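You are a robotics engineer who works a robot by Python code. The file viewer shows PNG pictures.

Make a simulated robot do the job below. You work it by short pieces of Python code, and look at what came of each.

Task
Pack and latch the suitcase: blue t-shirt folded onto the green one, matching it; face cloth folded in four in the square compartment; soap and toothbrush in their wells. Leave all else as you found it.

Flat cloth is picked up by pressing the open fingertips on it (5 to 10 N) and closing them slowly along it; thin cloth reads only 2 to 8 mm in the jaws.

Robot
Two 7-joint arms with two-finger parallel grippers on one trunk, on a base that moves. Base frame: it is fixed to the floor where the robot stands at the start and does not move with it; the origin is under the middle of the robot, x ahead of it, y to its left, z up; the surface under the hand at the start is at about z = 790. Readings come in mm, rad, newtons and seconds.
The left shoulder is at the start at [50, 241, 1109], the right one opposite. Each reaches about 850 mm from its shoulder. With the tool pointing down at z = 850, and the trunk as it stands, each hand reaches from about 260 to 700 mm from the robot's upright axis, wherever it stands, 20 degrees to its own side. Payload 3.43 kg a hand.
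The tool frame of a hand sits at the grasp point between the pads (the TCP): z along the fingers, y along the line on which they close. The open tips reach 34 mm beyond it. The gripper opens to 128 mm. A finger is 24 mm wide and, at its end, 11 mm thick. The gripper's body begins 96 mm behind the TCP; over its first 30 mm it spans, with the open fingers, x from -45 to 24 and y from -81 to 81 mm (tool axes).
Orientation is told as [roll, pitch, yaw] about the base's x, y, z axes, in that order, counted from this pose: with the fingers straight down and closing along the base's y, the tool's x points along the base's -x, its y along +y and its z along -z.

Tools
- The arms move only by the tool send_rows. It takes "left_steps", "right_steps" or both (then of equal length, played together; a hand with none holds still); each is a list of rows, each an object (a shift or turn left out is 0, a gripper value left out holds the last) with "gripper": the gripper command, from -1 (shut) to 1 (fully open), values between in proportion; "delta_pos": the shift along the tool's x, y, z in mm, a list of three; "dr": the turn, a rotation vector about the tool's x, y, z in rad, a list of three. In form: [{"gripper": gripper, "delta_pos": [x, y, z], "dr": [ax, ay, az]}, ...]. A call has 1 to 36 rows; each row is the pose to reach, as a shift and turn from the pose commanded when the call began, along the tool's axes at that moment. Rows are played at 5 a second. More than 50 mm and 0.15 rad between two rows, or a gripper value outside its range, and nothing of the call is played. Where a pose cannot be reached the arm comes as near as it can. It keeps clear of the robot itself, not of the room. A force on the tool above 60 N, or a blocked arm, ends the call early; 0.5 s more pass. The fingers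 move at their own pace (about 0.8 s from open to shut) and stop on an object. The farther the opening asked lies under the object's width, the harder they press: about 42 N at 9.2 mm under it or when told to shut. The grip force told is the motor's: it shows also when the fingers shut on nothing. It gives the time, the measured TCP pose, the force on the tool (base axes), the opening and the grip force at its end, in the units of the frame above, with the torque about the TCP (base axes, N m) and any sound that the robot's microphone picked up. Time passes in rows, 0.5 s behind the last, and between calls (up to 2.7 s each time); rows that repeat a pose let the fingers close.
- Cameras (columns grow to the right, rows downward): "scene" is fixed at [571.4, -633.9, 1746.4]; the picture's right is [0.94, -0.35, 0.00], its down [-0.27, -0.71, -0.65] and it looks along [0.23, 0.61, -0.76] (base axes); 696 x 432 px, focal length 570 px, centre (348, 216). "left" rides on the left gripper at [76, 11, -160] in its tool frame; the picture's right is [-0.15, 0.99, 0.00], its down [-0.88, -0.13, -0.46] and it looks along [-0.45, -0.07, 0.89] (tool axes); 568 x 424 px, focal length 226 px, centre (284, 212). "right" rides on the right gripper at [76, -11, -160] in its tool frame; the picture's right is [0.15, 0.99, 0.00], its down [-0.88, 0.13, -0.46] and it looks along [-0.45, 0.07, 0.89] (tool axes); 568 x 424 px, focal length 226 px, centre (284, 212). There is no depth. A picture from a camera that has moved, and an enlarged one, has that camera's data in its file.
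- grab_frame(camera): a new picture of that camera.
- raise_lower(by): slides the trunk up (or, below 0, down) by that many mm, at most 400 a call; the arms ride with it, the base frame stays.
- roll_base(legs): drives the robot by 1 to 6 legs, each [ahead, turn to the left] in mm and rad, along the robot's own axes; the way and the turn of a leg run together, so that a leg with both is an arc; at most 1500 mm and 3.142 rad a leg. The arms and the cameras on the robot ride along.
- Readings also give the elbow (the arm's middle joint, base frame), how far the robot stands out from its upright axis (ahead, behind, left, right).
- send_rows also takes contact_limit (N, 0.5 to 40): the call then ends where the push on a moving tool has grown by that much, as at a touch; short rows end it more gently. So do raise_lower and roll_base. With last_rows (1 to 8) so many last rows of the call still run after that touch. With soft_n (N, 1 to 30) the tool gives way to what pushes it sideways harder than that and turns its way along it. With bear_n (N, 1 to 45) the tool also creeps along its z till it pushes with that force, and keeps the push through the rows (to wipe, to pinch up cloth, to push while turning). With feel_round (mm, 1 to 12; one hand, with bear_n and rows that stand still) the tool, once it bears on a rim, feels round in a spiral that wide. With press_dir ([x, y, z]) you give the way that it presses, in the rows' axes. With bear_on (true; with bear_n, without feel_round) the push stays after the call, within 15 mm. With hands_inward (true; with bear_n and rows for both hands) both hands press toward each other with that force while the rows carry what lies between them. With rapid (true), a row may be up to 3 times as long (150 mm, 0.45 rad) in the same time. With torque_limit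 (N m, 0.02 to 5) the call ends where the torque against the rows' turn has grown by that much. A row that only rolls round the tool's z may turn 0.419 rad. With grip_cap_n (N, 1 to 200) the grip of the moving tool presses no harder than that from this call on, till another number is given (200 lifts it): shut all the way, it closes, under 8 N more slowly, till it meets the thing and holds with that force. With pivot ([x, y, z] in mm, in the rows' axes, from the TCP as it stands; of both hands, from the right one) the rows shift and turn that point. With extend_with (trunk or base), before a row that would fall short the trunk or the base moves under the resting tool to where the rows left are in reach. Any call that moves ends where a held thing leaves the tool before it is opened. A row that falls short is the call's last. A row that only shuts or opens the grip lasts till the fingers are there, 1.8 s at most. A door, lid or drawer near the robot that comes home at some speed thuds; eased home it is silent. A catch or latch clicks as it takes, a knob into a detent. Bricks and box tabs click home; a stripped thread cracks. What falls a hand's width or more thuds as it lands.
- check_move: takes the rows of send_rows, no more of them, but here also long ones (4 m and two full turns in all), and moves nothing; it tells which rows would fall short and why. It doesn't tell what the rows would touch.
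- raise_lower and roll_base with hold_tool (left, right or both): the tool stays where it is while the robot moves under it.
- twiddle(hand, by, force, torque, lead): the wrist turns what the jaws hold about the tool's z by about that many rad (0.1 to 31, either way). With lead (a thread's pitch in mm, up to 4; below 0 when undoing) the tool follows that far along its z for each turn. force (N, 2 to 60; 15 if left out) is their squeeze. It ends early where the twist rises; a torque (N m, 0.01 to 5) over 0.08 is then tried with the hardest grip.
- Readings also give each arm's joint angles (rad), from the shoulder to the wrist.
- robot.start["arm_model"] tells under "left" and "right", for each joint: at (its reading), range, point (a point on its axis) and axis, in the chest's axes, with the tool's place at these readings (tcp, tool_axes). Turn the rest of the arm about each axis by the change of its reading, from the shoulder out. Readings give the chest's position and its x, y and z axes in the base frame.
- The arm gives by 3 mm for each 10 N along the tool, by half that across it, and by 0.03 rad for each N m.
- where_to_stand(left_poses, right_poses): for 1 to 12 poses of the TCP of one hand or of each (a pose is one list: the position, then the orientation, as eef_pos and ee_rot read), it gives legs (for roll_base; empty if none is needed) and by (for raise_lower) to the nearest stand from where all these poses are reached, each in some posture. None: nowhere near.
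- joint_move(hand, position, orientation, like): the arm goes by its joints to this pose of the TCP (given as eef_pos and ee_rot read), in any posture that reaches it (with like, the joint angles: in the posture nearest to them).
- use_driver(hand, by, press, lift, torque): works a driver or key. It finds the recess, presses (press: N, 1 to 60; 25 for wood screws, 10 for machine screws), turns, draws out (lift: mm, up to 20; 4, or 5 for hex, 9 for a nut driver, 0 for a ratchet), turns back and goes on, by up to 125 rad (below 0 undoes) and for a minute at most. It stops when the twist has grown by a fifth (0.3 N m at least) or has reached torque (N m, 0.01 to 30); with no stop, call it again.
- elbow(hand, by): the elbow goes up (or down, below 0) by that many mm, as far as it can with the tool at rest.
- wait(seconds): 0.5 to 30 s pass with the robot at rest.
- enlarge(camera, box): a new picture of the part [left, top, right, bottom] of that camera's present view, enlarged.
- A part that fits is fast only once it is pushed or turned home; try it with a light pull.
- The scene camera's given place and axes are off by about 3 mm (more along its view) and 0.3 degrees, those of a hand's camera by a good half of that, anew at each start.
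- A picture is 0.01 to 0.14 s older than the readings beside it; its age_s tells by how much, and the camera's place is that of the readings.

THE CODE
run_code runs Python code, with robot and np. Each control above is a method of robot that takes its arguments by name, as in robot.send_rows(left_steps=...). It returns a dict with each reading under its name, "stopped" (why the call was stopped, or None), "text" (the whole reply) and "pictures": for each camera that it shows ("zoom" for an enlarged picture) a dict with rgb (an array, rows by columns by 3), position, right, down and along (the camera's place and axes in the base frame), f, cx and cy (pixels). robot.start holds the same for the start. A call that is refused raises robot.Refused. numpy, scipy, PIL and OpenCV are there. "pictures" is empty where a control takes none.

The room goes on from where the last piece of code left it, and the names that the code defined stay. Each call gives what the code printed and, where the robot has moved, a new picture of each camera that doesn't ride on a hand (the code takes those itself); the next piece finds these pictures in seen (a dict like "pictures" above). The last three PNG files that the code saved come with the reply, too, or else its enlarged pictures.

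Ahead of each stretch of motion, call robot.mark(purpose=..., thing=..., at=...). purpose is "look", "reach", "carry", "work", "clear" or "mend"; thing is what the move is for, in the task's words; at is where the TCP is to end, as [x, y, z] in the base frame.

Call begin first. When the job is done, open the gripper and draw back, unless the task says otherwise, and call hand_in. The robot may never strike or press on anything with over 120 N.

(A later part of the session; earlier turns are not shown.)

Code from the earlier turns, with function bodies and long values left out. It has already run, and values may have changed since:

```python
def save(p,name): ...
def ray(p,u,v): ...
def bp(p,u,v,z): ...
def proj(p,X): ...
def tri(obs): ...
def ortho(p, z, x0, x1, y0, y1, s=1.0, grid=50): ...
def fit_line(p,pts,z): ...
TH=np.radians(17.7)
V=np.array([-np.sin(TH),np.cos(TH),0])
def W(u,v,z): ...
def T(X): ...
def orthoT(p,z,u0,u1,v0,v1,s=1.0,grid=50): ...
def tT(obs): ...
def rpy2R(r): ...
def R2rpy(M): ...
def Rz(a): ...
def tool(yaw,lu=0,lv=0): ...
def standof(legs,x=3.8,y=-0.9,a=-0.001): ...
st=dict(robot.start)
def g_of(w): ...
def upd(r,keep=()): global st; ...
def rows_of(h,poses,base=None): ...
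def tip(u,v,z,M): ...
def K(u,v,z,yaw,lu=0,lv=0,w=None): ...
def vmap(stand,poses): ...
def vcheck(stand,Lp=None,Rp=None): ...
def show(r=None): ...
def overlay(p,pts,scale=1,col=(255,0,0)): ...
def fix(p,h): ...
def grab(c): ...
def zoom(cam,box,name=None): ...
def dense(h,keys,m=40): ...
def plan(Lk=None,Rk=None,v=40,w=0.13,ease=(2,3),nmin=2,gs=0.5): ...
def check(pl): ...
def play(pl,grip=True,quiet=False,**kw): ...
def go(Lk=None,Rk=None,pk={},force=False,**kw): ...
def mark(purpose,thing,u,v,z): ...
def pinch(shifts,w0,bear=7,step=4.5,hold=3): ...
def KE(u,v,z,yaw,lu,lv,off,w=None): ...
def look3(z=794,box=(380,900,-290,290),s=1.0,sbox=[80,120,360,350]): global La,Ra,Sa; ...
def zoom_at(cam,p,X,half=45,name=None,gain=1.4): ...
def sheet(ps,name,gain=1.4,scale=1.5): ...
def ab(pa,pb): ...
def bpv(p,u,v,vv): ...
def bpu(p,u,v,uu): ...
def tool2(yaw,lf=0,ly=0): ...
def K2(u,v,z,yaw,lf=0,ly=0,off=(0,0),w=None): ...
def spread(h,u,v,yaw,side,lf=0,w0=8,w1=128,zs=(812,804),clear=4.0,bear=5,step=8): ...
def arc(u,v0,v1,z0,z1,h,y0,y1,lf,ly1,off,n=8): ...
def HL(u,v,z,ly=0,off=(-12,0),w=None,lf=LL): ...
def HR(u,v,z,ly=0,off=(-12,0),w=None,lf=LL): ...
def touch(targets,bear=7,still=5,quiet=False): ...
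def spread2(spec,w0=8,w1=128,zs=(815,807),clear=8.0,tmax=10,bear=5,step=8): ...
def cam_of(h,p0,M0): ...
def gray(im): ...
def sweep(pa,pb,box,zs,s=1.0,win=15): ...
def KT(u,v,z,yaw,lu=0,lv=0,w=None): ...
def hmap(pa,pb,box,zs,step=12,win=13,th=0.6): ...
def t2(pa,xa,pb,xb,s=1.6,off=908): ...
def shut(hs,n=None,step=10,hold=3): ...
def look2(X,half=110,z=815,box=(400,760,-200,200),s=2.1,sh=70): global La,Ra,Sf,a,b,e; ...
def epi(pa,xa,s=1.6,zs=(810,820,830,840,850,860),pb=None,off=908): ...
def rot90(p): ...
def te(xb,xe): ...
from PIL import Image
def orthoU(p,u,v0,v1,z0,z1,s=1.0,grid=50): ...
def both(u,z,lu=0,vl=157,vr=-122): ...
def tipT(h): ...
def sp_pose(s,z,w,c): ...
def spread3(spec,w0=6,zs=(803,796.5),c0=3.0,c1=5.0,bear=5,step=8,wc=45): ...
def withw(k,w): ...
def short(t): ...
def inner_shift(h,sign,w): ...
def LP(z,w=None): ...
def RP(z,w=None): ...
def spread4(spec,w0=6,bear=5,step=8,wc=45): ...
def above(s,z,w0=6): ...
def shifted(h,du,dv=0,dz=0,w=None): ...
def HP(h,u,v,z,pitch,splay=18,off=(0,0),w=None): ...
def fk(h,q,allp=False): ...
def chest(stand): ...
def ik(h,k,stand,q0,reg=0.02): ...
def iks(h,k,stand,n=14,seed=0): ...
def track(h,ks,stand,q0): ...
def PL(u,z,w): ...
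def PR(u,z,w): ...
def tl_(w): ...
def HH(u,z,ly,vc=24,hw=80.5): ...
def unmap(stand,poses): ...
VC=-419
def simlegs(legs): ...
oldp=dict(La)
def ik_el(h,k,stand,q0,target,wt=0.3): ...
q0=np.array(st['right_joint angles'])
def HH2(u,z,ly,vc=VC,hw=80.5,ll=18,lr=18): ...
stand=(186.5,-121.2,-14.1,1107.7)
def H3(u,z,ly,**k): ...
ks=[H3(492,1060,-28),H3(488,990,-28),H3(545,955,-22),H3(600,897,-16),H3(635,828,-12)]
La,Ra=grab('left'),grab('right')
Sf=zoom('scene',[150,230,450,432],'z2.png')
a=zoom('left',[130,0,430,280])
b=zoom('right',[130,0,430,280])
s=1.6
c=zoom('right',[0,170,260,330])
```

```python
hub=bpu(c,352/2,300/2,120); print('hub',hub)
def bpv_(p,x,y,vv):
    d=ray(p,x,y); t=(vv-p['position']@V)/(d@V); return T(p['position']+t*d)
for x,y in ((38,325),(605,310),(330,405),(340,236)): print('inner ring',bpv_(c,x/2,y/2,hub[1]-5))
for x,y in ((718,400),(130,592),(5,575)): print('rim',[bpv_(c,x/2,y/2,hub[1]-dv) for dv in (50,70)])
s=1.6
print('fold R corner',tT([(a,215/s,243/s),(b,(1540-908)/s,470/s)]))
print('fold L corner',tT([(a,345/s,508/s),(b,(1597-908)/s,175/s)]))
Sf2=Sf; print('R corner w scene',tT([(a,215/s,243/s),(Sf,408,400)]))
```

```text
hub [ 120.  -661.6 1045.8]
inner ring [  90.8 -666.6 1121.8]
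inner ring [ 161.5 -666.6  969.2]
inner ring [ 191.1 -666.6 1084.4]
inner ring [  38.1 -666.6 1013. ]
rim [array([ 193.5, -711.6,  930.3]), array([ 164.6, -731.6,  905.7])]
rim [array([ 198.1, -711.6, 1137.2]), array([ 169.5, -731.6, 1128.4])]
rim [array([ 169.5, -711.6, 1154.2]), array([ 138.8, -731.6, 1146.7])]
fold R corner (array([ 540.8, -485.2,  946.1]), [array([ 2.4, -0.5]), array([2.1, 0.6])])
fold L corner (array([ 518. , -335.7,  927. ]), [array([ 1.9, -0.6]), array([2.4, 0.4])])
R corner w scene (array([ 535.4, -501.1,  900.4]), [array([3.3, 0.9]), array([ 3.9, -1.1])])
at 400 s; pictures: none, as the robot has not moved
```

```python
def fan_gap(h,q,stand):
    c,C=chest(stand); pts=[T(c+C@x) for x in fk(h,q,True)[2]]; S_,E_,W_=pts[1],pts[3],pts[5]
    P=np.vstack([np.linspace(S_,E_,15),np.linspace(E_,W_,15)])
    dr=np.maximum(0,np.hypot(P[:,0]-120,P[:,2]-1046)-135); dv=np.maximum(0,P[:,1]+660)
    return round(float(np.min(np.hypot(dr,dv))-58))
def predict(h,ps,stand=None,every=2):
    if stand is None:
        x,y,a=st['robot x, y, heading']; u,v,_=T([x,y,0]); stand=(u,v,np.degrees(a-TH),st['chest position'][2])
    q=np.array(st[h+'_joint angles']); out=[]
    for k in ps[::every]+[ps[-1]]:
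        q,ep,er=ik(h,k,stand,q,reg=0.004); c,C=chest(stand); out.append((np.round(T(c+C@fk(h,q,True)[2][3])).tolist(),fan_gap(h,q,stand),round(ep)))
    return out
for l0 in (-30,-36):
    ks=[H3(430,1052,l0),H3(382,1040,l0),H3(384,1008,l0),H3(450,1000,l0+3),H3(510,978,-26),H3(558,932,-21),H3(590,880,-17),H3(618,845,-14),H3(632,828,-12)]
    pl=plan([k[0] for k in ks],[k[1] for k in ks],v=20)
    print(l0,len(pl['left']),short(check(pl))); print(predict('right',pl['right']))
    for k in ks[1:4]: print('   worst case',ik_el('right',k[1],stand,q0,(250,-720,1100))[1], fan_gap('right',ik_el('right',k[1],stand,q0,(250,-720,1100))[0],stand))
```

```text
-30 26 OK
[([314.0, -574.0, 1295.0], 127, 0), ([287.0, -589.0, 1296.0], 110, 0), ([255.0, -605.0, 1292.0], 89, 0), ([228.0, -621.0, 1280.0], 65, 0), ([240.0, -622.0, 1274.0], 65, 0), ([271.0, -609.0, 1279.0], 85, 0), ([303.0, -595.0, 1276.0], 103, 0), ([335.0, -582.0, 1267.0], 118, 0), ([353.0, -576.0, 1255.0], 124, 0), ([368.0, -573.0, 1240.0], 127, 0), ([380.0, -571.0, 1224.0], 128, 0), ([396.0, -565.0, 1205.0], 132, 0), ([404.0, -561.0, 1193.0], 135, 0), ([405.0, -561.0, 1191.0], 135, 0)]
   worst case [231.0, -631.0, 1262.0] 50
   worst case [239.0, -648.0, 1224.0] 19
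   worst case [289.0, -637.0, 1214.0] 44
-36 26 OK
[([315.0, -570.0, 1298.0], 130, 0), ([300.0, -573.0, 1305.0], 127, 0), ([276.0, -587.0, 1304.0], 111, 0), ([251.0, -606.0, 1292.0], 87, 0), ([266.0, -607.0, 1284.0], 87, 0), ([296.0, -594.0, 1284.0], 105, 0), ([319.0, -584.0, 1280.0], 117, 0), ([337.0, -577.0, 1272.0], 124, 0), ([355.0, -572.0, 1259.0], 129, 0), ([369.0, -569.0, 1244.0], 131, 0), ([382.0, -567.0, 1228.0], 131, 0), ([397.0, -561.0, 1209.0], 136, 0), ([405.0, -558.0, 1196.0], 138, 0), ([406.0, -558.0, 1195.0], 138, 0)]
   worst case [251.0, -611.0, 1285.0] 80
   worst case [259.0, -633.0, 1245.0] 49
   worst case [307.0, -617.0, 1237.0] 74
at 400 s; pictures: scene
```

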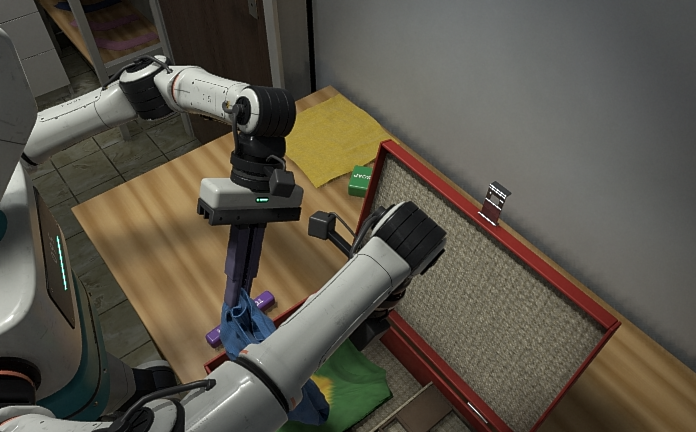

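```python
def leant(): print([l for l in st['text'].split('\n') if 'leant' in l or 'sound' in l])
mark('carry','blue t-shirt',632,-419,828)
go([k[0] for k in ks[:6]],[k[1] for k in ks[:6]],pk=dict(v=18)); leant()
def lookc(z=815,box=(400,740,-560,-280),s=2.0,sbox=[170,260,420,432]):
    global La,Ra,Sf
    La,Ra=grab('left'),grab('right'); Sf=zoom('scene',sbox,'z2.png')
    Image.fromarray(np.hstack([La['rgb'],Ra['rgb']])).resize((1704,636),Image.LANCZOS).save('o3.png')
    Image.fromarray(np.clip(np.hstack([orthoT(p,z,*box,s,25) for p in (Sf,La,Ra)])*1.2,0,255).astype(np.uint8)).save('o2.png')
lookc()
```

```text
21 rows; every row is in reach
t 404.6 stopped None base [ 186.7 -121.2] -14.1 chest z 1107.7
  left tip [ 558.5 -349.5  935.7] z [-0.36, -0.28, -0.89] y [-0.93, 0.11, 0.34] w 4.9 gf 41.9 F [1.3 0.4 0.6] elb [ 587.7   16.1 1129. ] q [1.63, 0.03, -1.43, 1.19, -1.16, 1.49, -0.2]
  right tip [ 557.4 -486.5  935.3] z [-0.35, 0.2, -0.91] y [0.94, 0.08, -0.35] w 6.6 gf 10.0 F [-0.3 -0.9  1.3] elb [ 359.5 -587.1 1225. ] q [2.09, 0.63, -2.23, 1.27, -0.8, 1.71, -1.4]
[]
at 405 s; pictures: scene, z2.png, o3.png, o2.png
```

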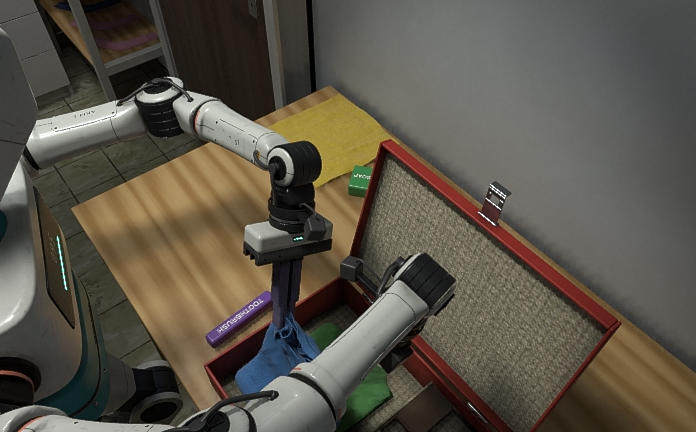

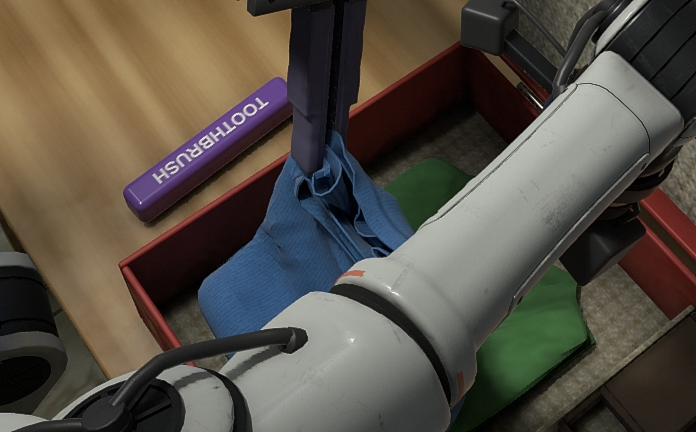

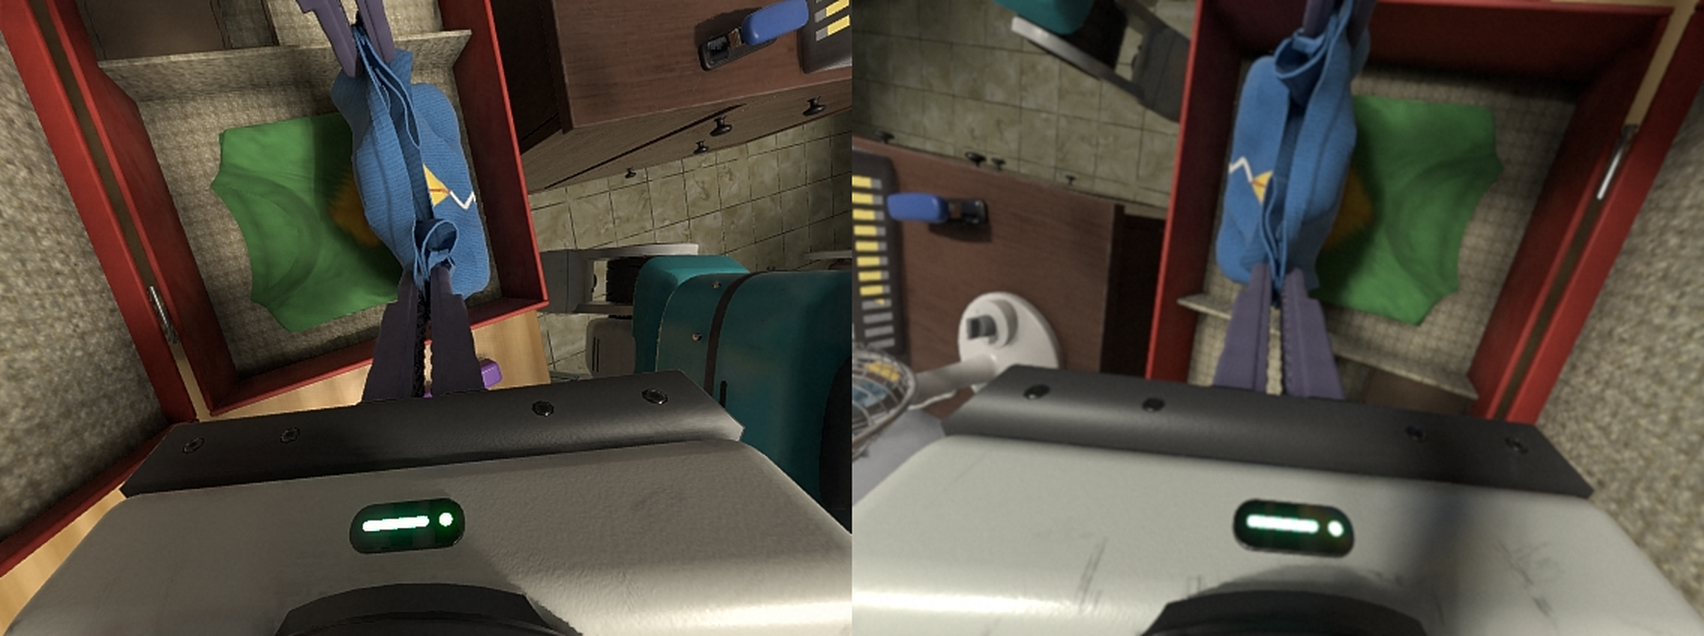

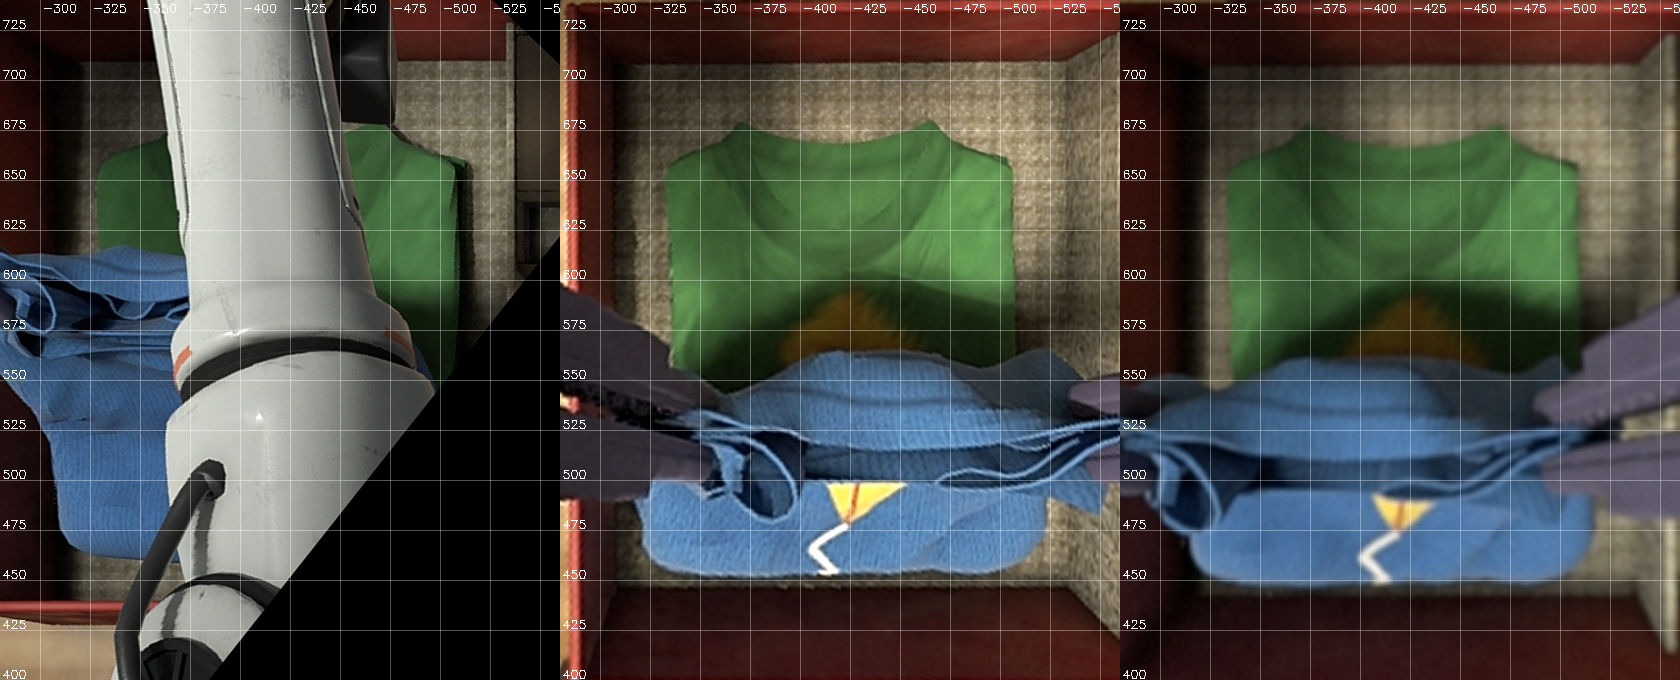

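```python
ks=[H3(592,886,-17),H3(615,850,-14),H3(627,829,-12)]
go([k[0] for k in ks],[k[1] for k in ks],pk=dict(v=16,ease=(1,2))); leant()
lookc(z=822)
```

```text
10 rows; every row is in reach
t 406.9 stopped None base [ 186.7 -121.2] -14.1 chest z 1108.5
  left tip [ 627.5 -348.3  833.7] z [-0.21, -0.3, -0.93] y [-0.98, 0.07, 0.2] w 4.9 gf 41.7 F [0.8 1.2 1.3] elb [ 588.3   18.  1089. ] q [1.51, 0.04, -1.55, 1.11, -1.35, 1.32, -0.33]
  right tip [ 627.1 -485.9  833.4] z [-0.2, 0.21, -0.96] y [0.98, 0.05, -0.2] w 6.6 gf 10.1 F [0.  0.  3.4] elb [ 393.3 -580.  1167. ] q [1.83, 0.57, -2.14, 1.13, -0.93, 1.46, -1.45]
[]
at 408 s; pictures: scene, z2.png, o3.png, o2.png
```

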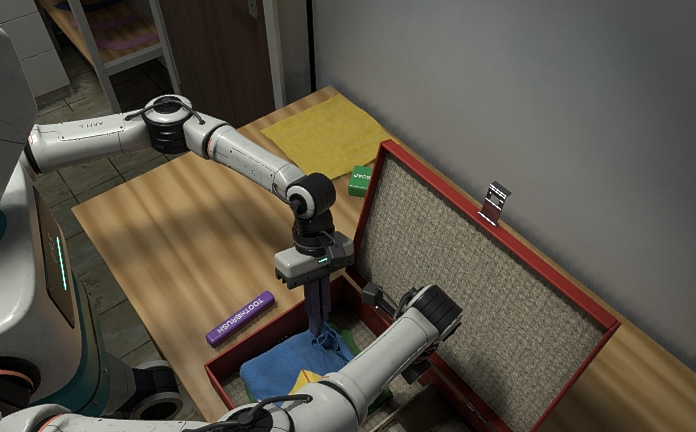

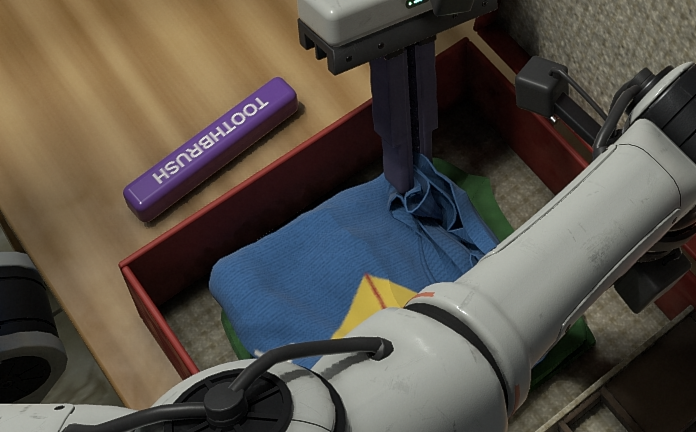

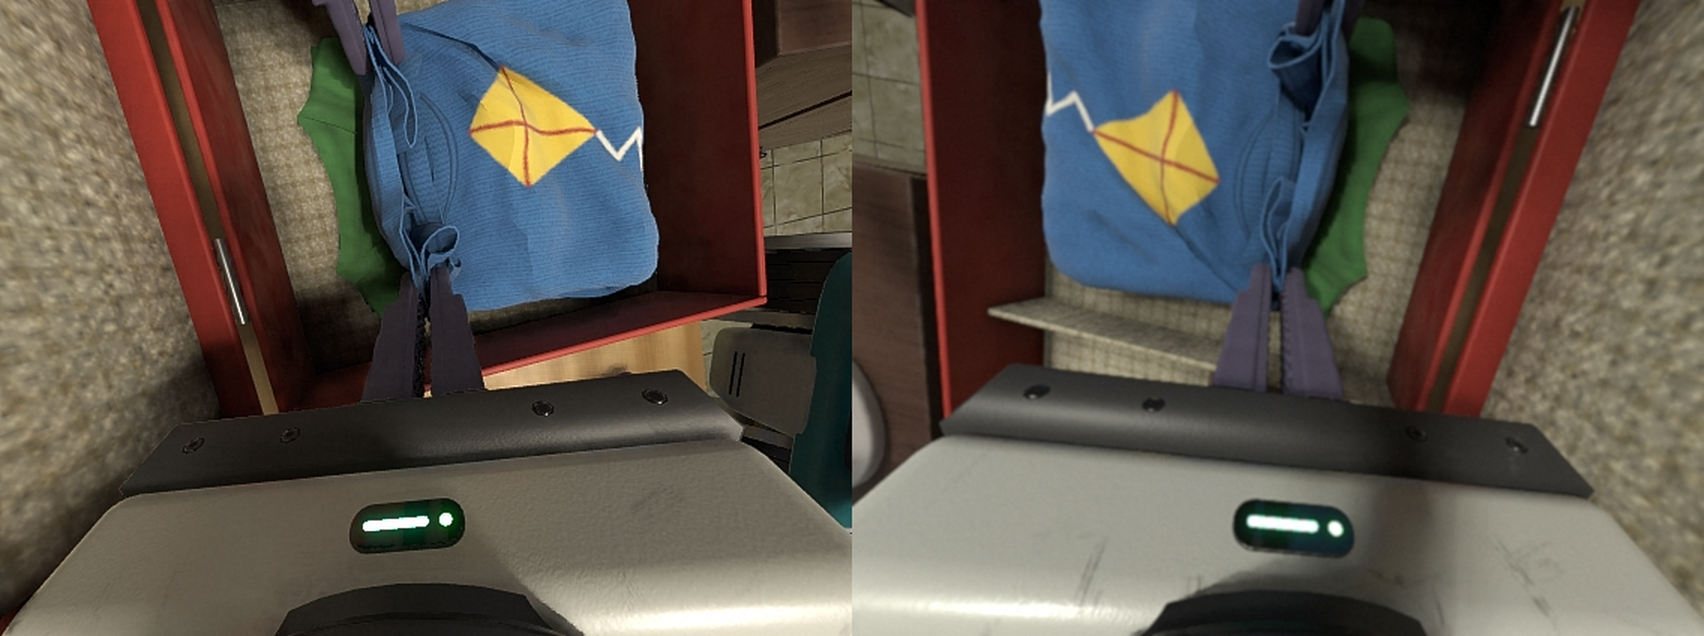

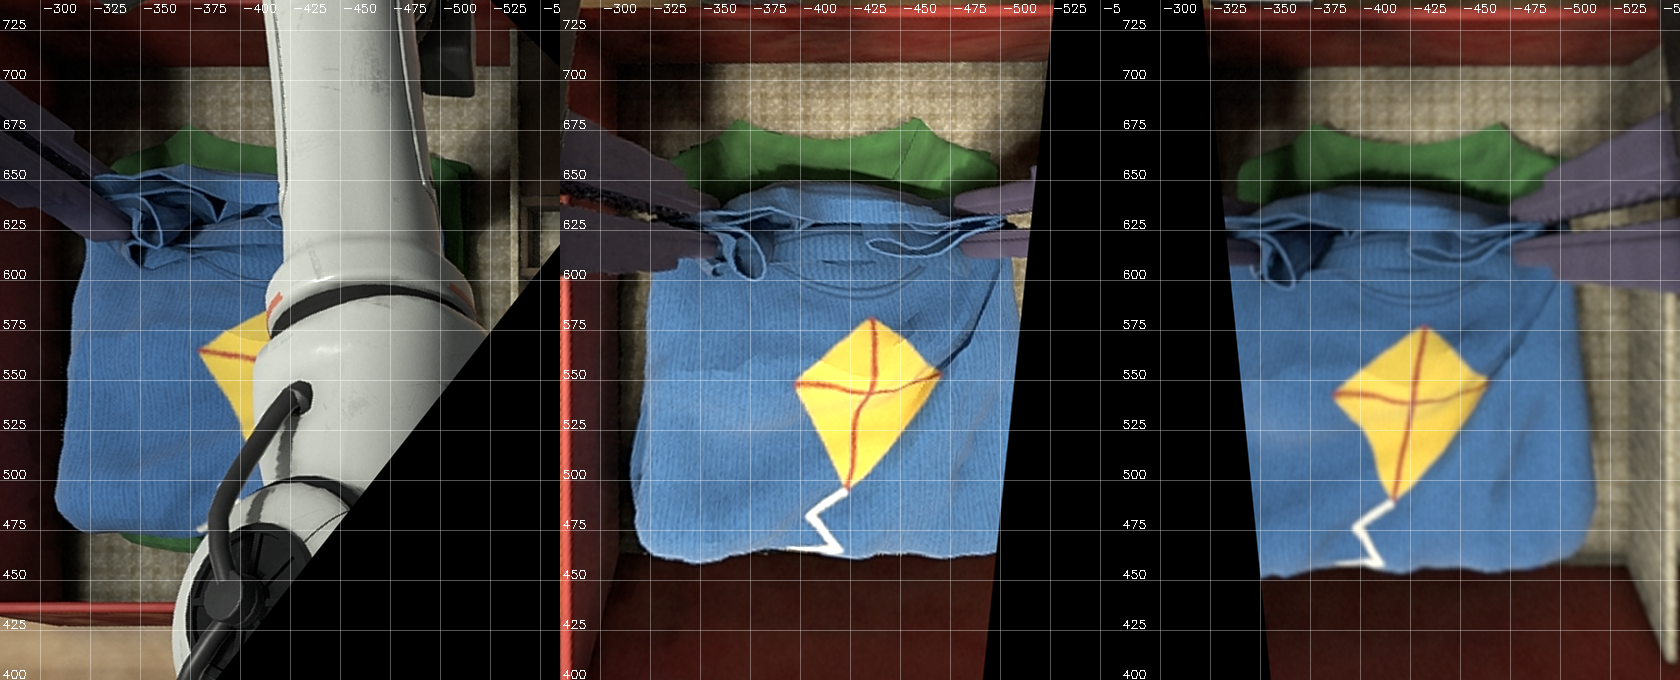

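```python
def w2(k,w): return withw(k[0],w),withw(k[1],w)
mark('work','blue t-shirt',630,-419,822)
k=w2(H3(630,827,-12),24)
go([k[0]],[k[1]],pk=dict(gs=0.1,ease=(0,0)))
SL=(578,-354,90,1,18,104,4,5,821); SR=(578,-484,-90,-1,12,104,4,5,820.5)
k1=w2(H3(637,872,-10,hw=90),24); k2=w2(H3(607,880,-2,hw=86),12)
pl=plan([k1[0],k2[0],above(SL,846)],[k1[1],k2[1],above(SR,846)],v=22)
print(short(check(pl)),predict('right',pl['right']+[sp_pose(SR,820,6,4),sp_pose(SR,820,104,5)],every=3))
print(short(vcheck(None,[k1[0],k2[0],above(SL,846),sp_pose(SL,820,6,4),sp_pose(SL,820,104,5)],[k1[1],k2[1],above(SR,846),sp_pose(SR,820,6,4),sp_pose(SR,820,104,5)])))
play(pl); leant()
lookc(z=822)
```

```text
4 rows; every row is in reach
t 410.5 stopped None base [ 186.7 -121.2] -14.1 chest z 1108.5
  left tip [ 631.3 -348.3  830.8] z [-0.21, -0.3, -0.93] y [-0.98, 0.06, 0.2] w 23.8 gf 0.0 F [ 0.2  1.5 -1.4] elb [ 587.7   16.1 1088. ] q [1.5, 0.03, -1.55, 1.09, -1.35, 1.32, -0.34]
  right tip [ 630.7 -486.4  831. ] z [-0.2, 0.21, -0.96] y [0.98, 0.05, -0.2] w 24.1 gf 0.1 F [-0.6 -0.3  1.7] elb [ 396.4 -576.8 1164. ] q [1.82, 0.56, -2.14, 1.1, -0.93, 1.46, -1.46]
OK [([396.0, -579.0, 1167.0], 116, 0), ([366.0, -599.0, 1193.0], 96, 0), ([292.0, -645.0, 1188.0], 27, 0), ([288.0, -650.0, 1173.0], 15, 0), ([351.0, -617.0, 1169.0], 70, 0)]
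OK
t 413.2 stopped None base [ 186.7 -121.2] -14.1 chest z 1108.8
  left tip [ 591.8 -352.   848.4] z [0.15, -0.3, -0.94] y [-0.99, -0.04, -0.14] w 7.3 gf 0.0 F [ 1.1  1.4 -1.2] elb [ 589.8   25.9 1139. ] q [1.68, 0.06, -1.7, 1.59, -1.69, 1.18, 0.27]
  right tip [ 592.4 -482.8  849.3] z [0.14, 0.21, -0.97] y [0.99, -0.03, 0.14] w 5.9 gf 0.1 F [ 0.1 -0.3  1.2] elb [ 283.5 -647.8 1187. ] q [2.06, 0.97, -2.21, 1.77, -1.2, 1.08, -1.16]
[]
at 413 s; pictures: scene, z2.png, o3.png, o2.png
```

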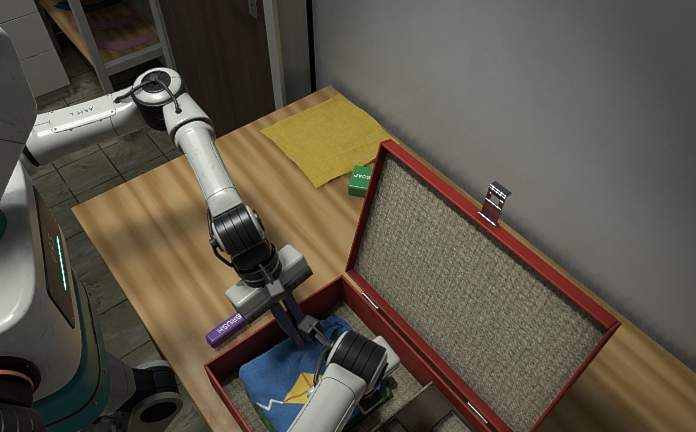

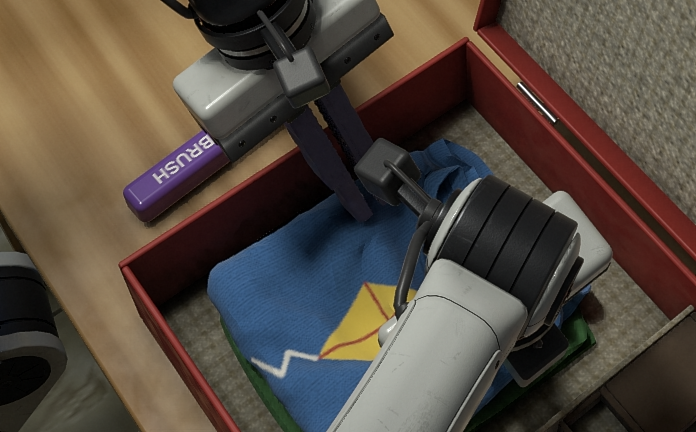

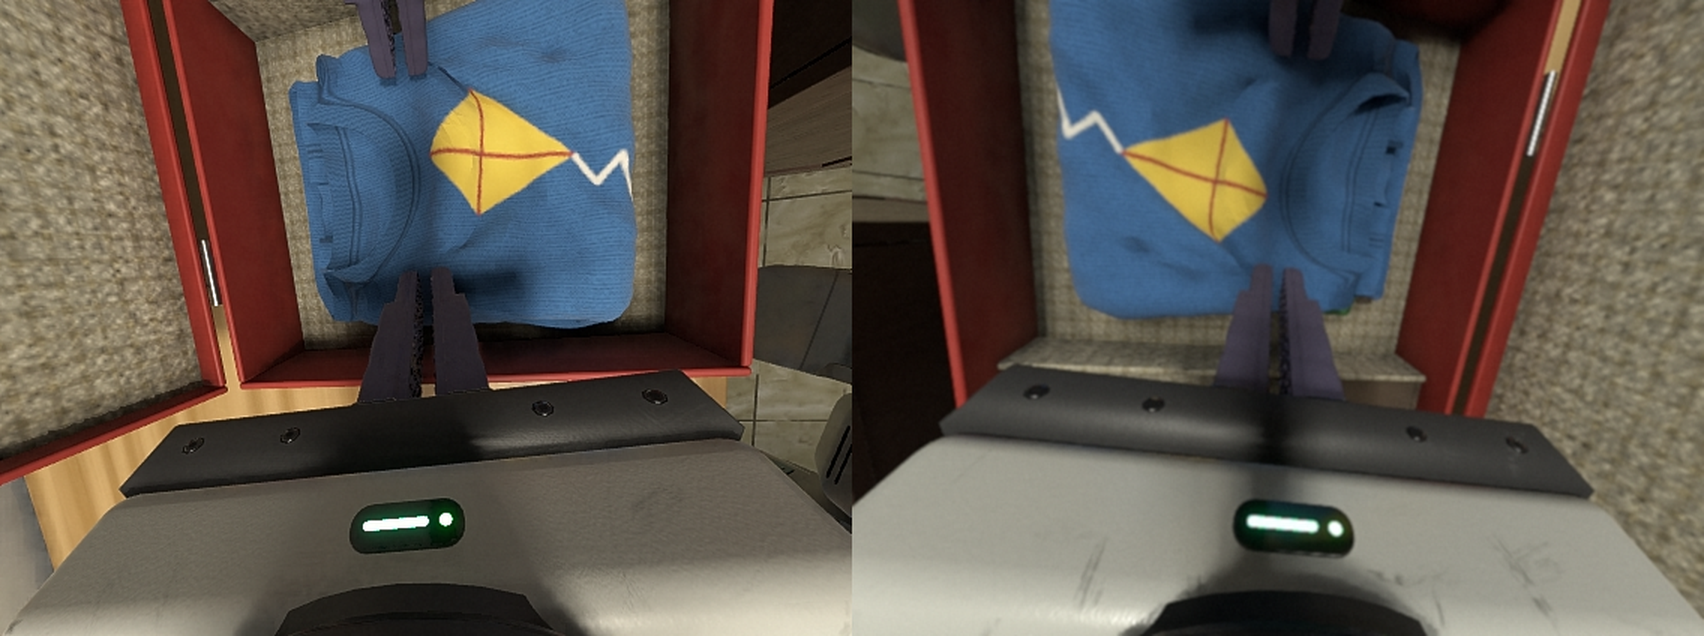

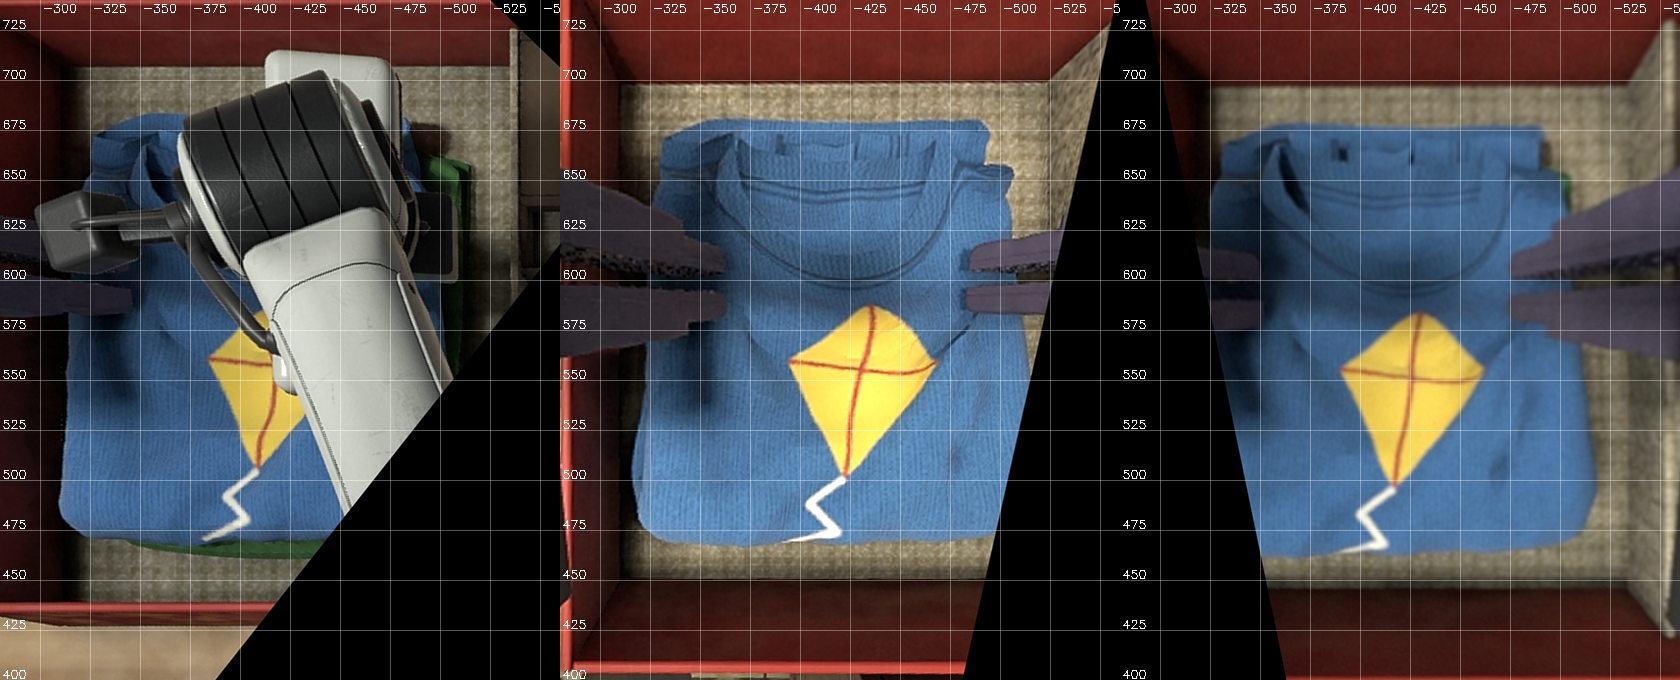

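```python
SL=(590,-358,90,1,19,92,4,4.5,821); SR=(594,-480,-90,-1,7,88,3,4.5,820)
pl=plan([above(SL,838)],[above(SR,838)],v=15,w=0.06)
print(short(check(pl)),predict('right',pl['right']+[sp_pose(SR,818,6,3),sp_pose(SR,818,88,5)],every=1))
print(short(vcheck(None,[above(SL,838),sp_pose(SL,818,6,4),sp_pose(SL,818,92,5)],[above(SR,838),sp_pose(SR,818,6,3),sp_pose(SR,818,88,5)])))
```

```text
OK [([290.0, -645.0, 1189.0], 27, 0), ([303.0, -638.0, 1193.0], 40, 0), ([312.0, -633.0, 1195.0], 49, 0), ([317.0, -630.0, 1196.0], 54, 0), ([322.0, -630.0, 1189.0], 54, 0), ([365.0, -603.0, 1181.0], 90, 0), ([365.0, -603.0, 1181.0], 90, 0)]
OK
at 413 s; pictures: scene
```

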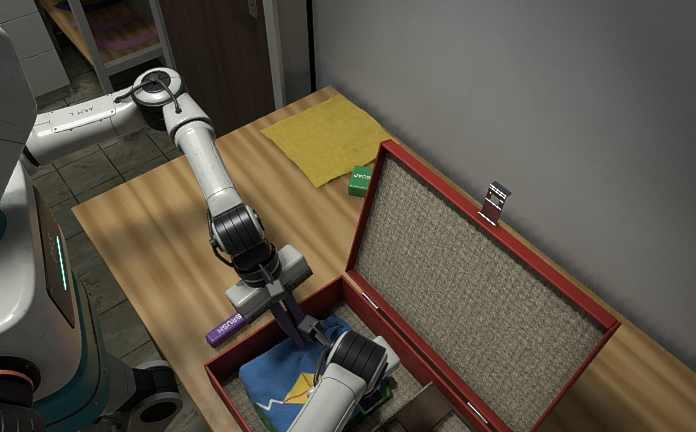

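```python
play(pl); leant()
spread4({'left':SL,'right':SR},bear=5); leant()
lookc(z=824)
```

```text
t 414.5 stopped None base [ 186.7 -121.2] -14.1 chest z 1107.7
  left tip [ 604.  -356.1  840.1] z [0.14, -0.32, -0.94] y [-0.99, -0.05, -0.13] w 7.3 gf 0.1 F [-0.9  1.3  0. ] elb [ 591.4   27.5 1130. ] q [1.65, 0.06, -1.7, 1.56, -1.7, 1.15, 0.23]
  right tip [ 609.5 -478.4  841.2] z [0.11, 0.13, -0.99] y [0.99, -0.01, 0.11] w 5.9 gf 0.1 F [-0.9 -0.5  0.6] elb [ 314.3 -633.5 1183. ] q [1.98, 0.87, -2.13, 1.71, -1.28, 1.14, -1.09]
[]
not yet pressing [('left', [0.9, 1.4, 1.7]), ('right', [-0.4, -0.2, 2.3])]
left pin 591.4 -359.5 815.5 [-0.1, 1.9, 3.5]
right pin 595.5 -477.9 818.4 [0.1, -0.7, 3.2]
t 420.3 stopped None base [ 186.6 -121.2] -14.1 chest z 1107.7
  left tip [ 646.7 -359.1  817.2] z [0.03, -0.32, -0.95] y [-1.0, -0.01, -0.03] w 92.8 gf 0.1 F [0.1 2.6 2.9] elb [ 590.8   22.4 1101. ] q [1.56, 0.05, -1.67, 1.29, -1.56, 1.14, -0.09]
  right tip [ 649.4 -478.5  817.6] z [0.03, 0.12, -0.99] y [1.0, -0.01, 0.03] w 87.8 gf 0.8 F [-2.6 -0.5  4.8] elb [ 366.7 -604.1 1166. ] q [1.85, 0.69, -2.09, 1.42, -1.19, 1.2, -1.21]
[]
at 421 s; pictures: scene, z2.png, o3.png, o2.png
```

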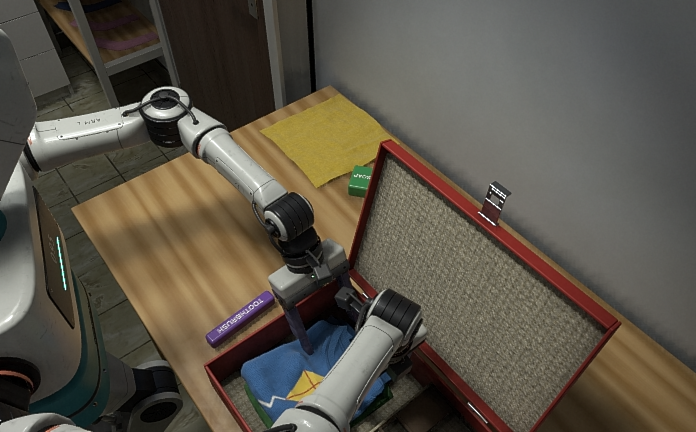

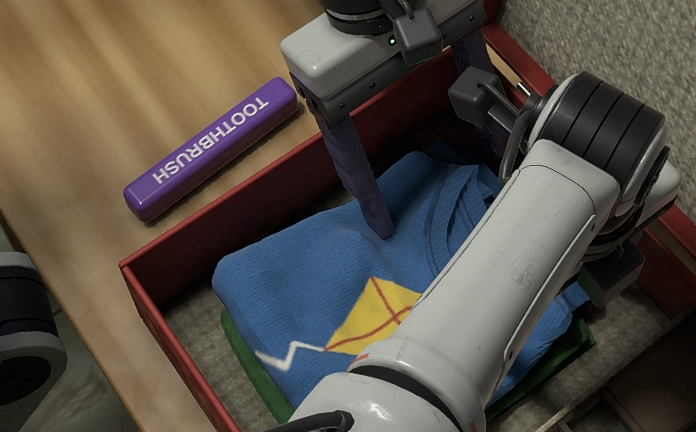

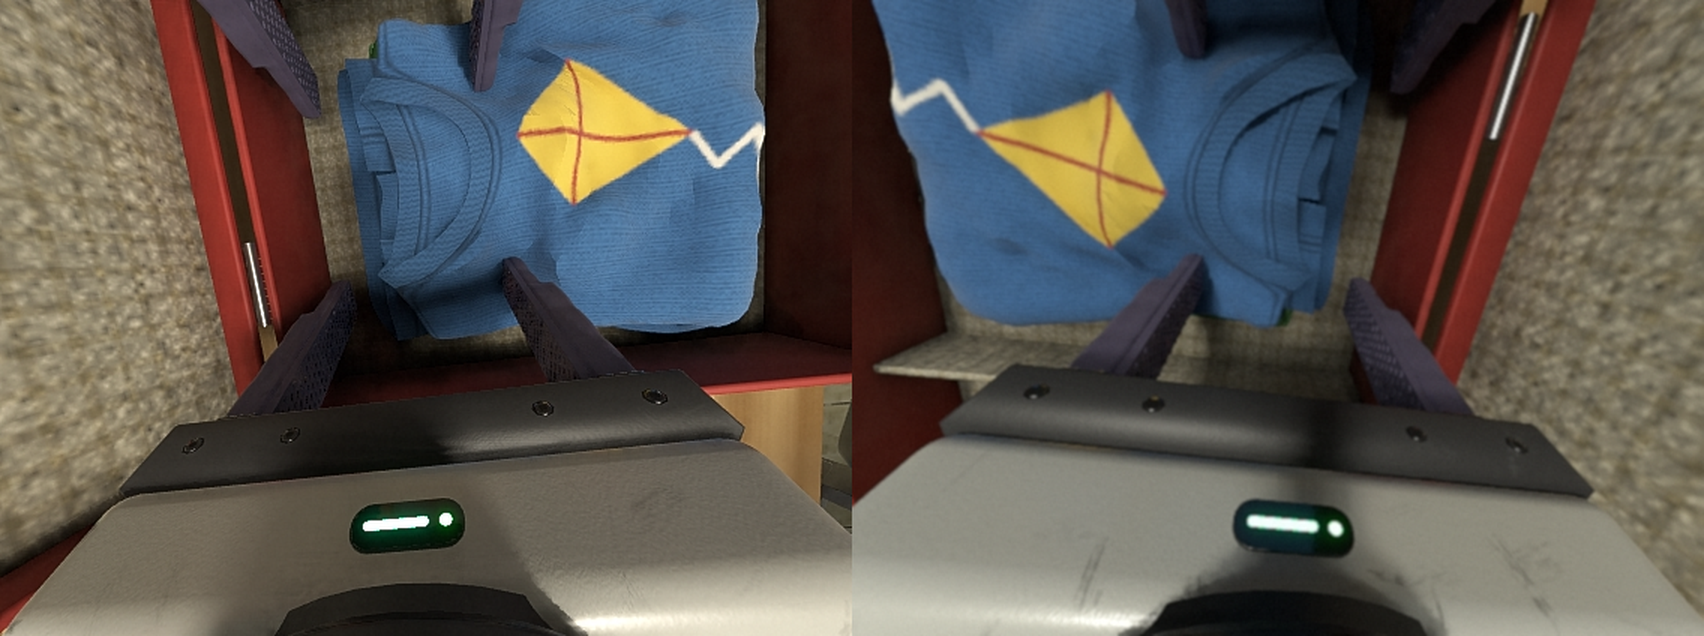

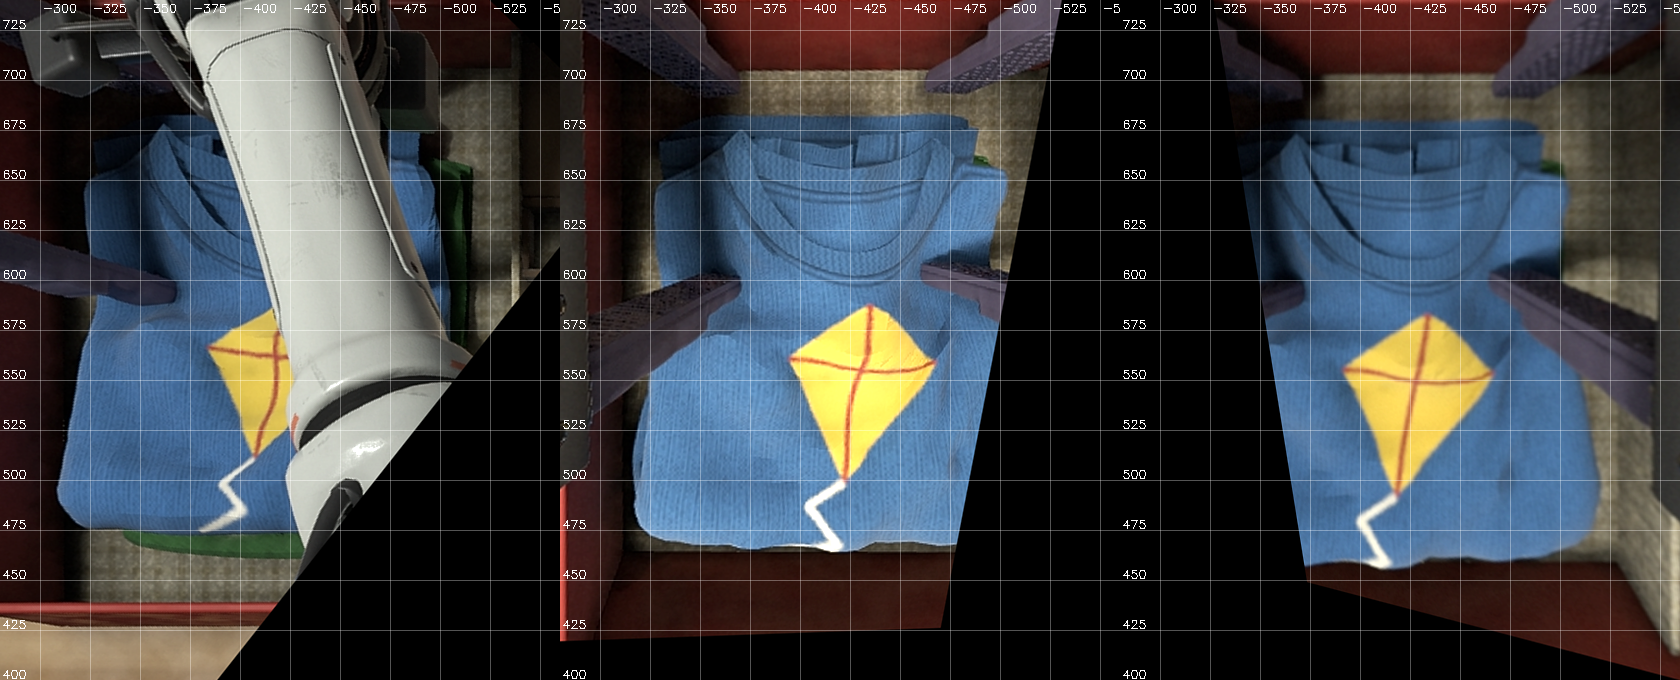

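```python
mark('work','blue t-shirt',492,-417,822)
Lk=[KT(644,-352,860,90,0,18,92),KT(590,-345,905,120,0,14,100),KT(510,-400,900,165,0,4,104),KT(492,-416,868,180,0,0,104)]
Rk=[KT(648,-482,860,-90,0,-7,88),KT(650,-530,920,-90,0,-7,70),KT(655,-590,985,-90,3,-4,50),KT(655,-600,1000,-90,3,-4,40)]
pl=plan(Lk,Rk,v=30); print(len(pl['left']),short(check(pl)),predict('right',pl['right'],every=3))
print(short(vcheck(None,Lk+[KT(492,-416,818,180)],Rk+[Rk[-1]])))
```

```text
17 left hand would fall short: row 14, 15, 16, 17 (row 14: the arm would meet the robot's body; short by 18.0 mm and 0.157 rad; no clear posture reaches the last pose from here; it does with the tool turned by [-0.244, -0.087, 0.0] r [([366.0, -605.0, 1170.0], 86, 0), ([361.0, -603.0, 1190.0], 90, 0), ([353.0, -605.0, 1201.0], 88, 0), ([359.0, -596.0, 1211.0], 100, 0), ([371.0, -583.0, 1218.0], 115, 0), ([375.0, -577.0, 1222.0], 121, 0), ([375.0, -577.0, 1222.0], 121, 0)]
left hand would fall short: row 3, 4, 5 (row 3: the arm would meet the robot's body; short by 7.0 mm and 0.052 rad; no clear posture reaches the last pose from here; it does with the tool turned by [-0.244, -0.087, 0.0] rad about
at 421 s; pictures: scene
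```

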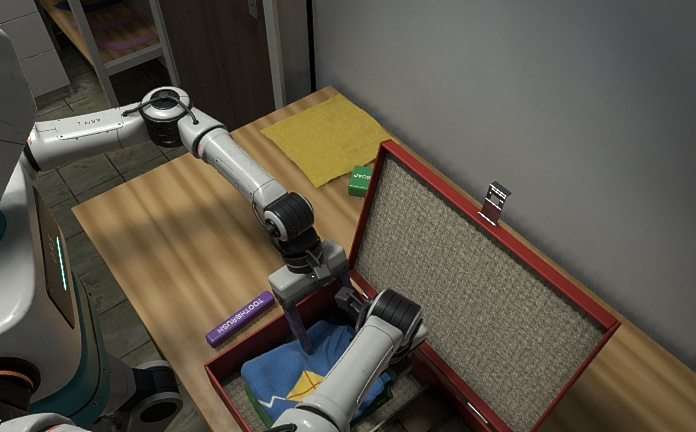

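```python
for lu in (16,22,28):
    Lk=[KT(644,-352,860,90,0,18,92),KT(590,-345,905,120,lu*0.4,14,100),KT(515,-400,900,165,lu*0.9,4,104),KT(500,-416,868,180,lu,0,104)]
    t=short(vcheck(None,Lk+[KT(490,-416,818,180,lu)],Rk+[Rk[-1]])); print(lu,t)
    if t=='OK': break
if t=='OK':
    go(Lk,Rk,pk=dict(v=30)); leant()
    lookc(z=830,box=(400,740,-720,-280),s=1.4)
```

```text
16 left hand would fall short: row 3, 4, 5 (row 3: the arm would meet the robot's body; short by 7.0 mm and 0.07 rad; no clear posture reaches the last pose from here; it does with the tool turned by [-0.105, -0.227, 0.052] rad about
22 left hand would fall short: row 3, 4, 5 (row 3: the arm would meet the robot's body; short by 11.0 mm and 0.105 rad; no clear posture reaches the last pose from here; it does with the tool turned by [-0.105, -0.227, 0.07] rad abou
28 left hand would fall short: row 3, 4, 5 (row 3: the arm would meet the robot's body; short by 18.0 mm and 0.175 rad; no clear posture reaches the last pose from here; it does with the tool turned by [-0.105, -0.227, 0.087] rad abo
at 421 s; pictures: scene
```

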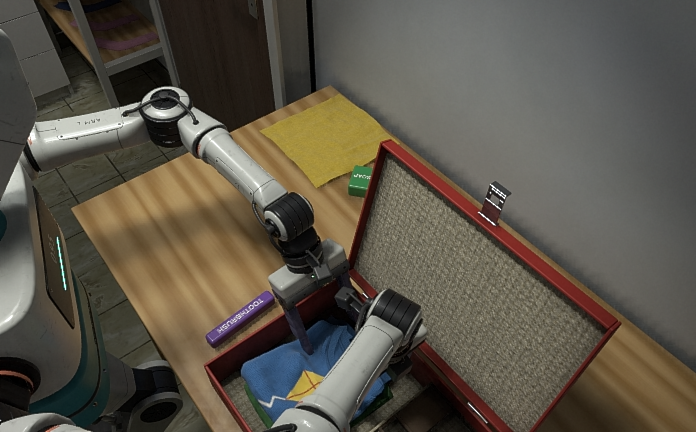

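```python
Lk=[KT(644,-352,862,90,0,18,92),KT(620,-320,950,90,0,20,70),KT(590,-230,1000,90,0,22,50),KT(590,-170,1000,90,0,22,40)]
Rk=[KT(648,-482,860,-90,0,-7,88),KT(610,-480,900,-110,8,-5,96),KT(530,-440,895,-160,18,0,104),KT(500,-418,866,-180,20,0,104)]
pl=plan(Lk,Rk,v=30); print(len(pl['left']),short(check(pl)),predict('right',pl['right']+[KT(488,-418,818,-180,20)],every=3))
print(short(vcheck(None,Lk+[Lk[-1]],Rk+[KT(488,-418,818,-180,20)])))
k=KT(488,-418,818,-180,20); q_=ik_el('right',k,stand,q0,(250,-720,1100)); print(q_,fan_gap('right',q_[0],stand))
```

```text
18 OK [([366.0, -605.0, 1171.0], 86, 0), ([369.0, -595.0, 1195.0], 101, 0), ([363.0, -592.0, 1214.0], 105, 0), ([359.0, -587.0, 1230.0], 112, 0), ([360.0, -577.0, 1245.0], 123, 0), ([362.0, -569.0, 1254.0], 131, 0), ([377.0, -569.0, 1233.0], 130, 0), ([377.0, -569.0, 1233.0], 130, 0)]
OK
([1.5, 0.76, -1.6, 1.81, -1.38, 1.75, 0.82], [357.0, -619.0, 1091.0], np.float64(0.0)) 54
at 421 s; pictures: scene
```

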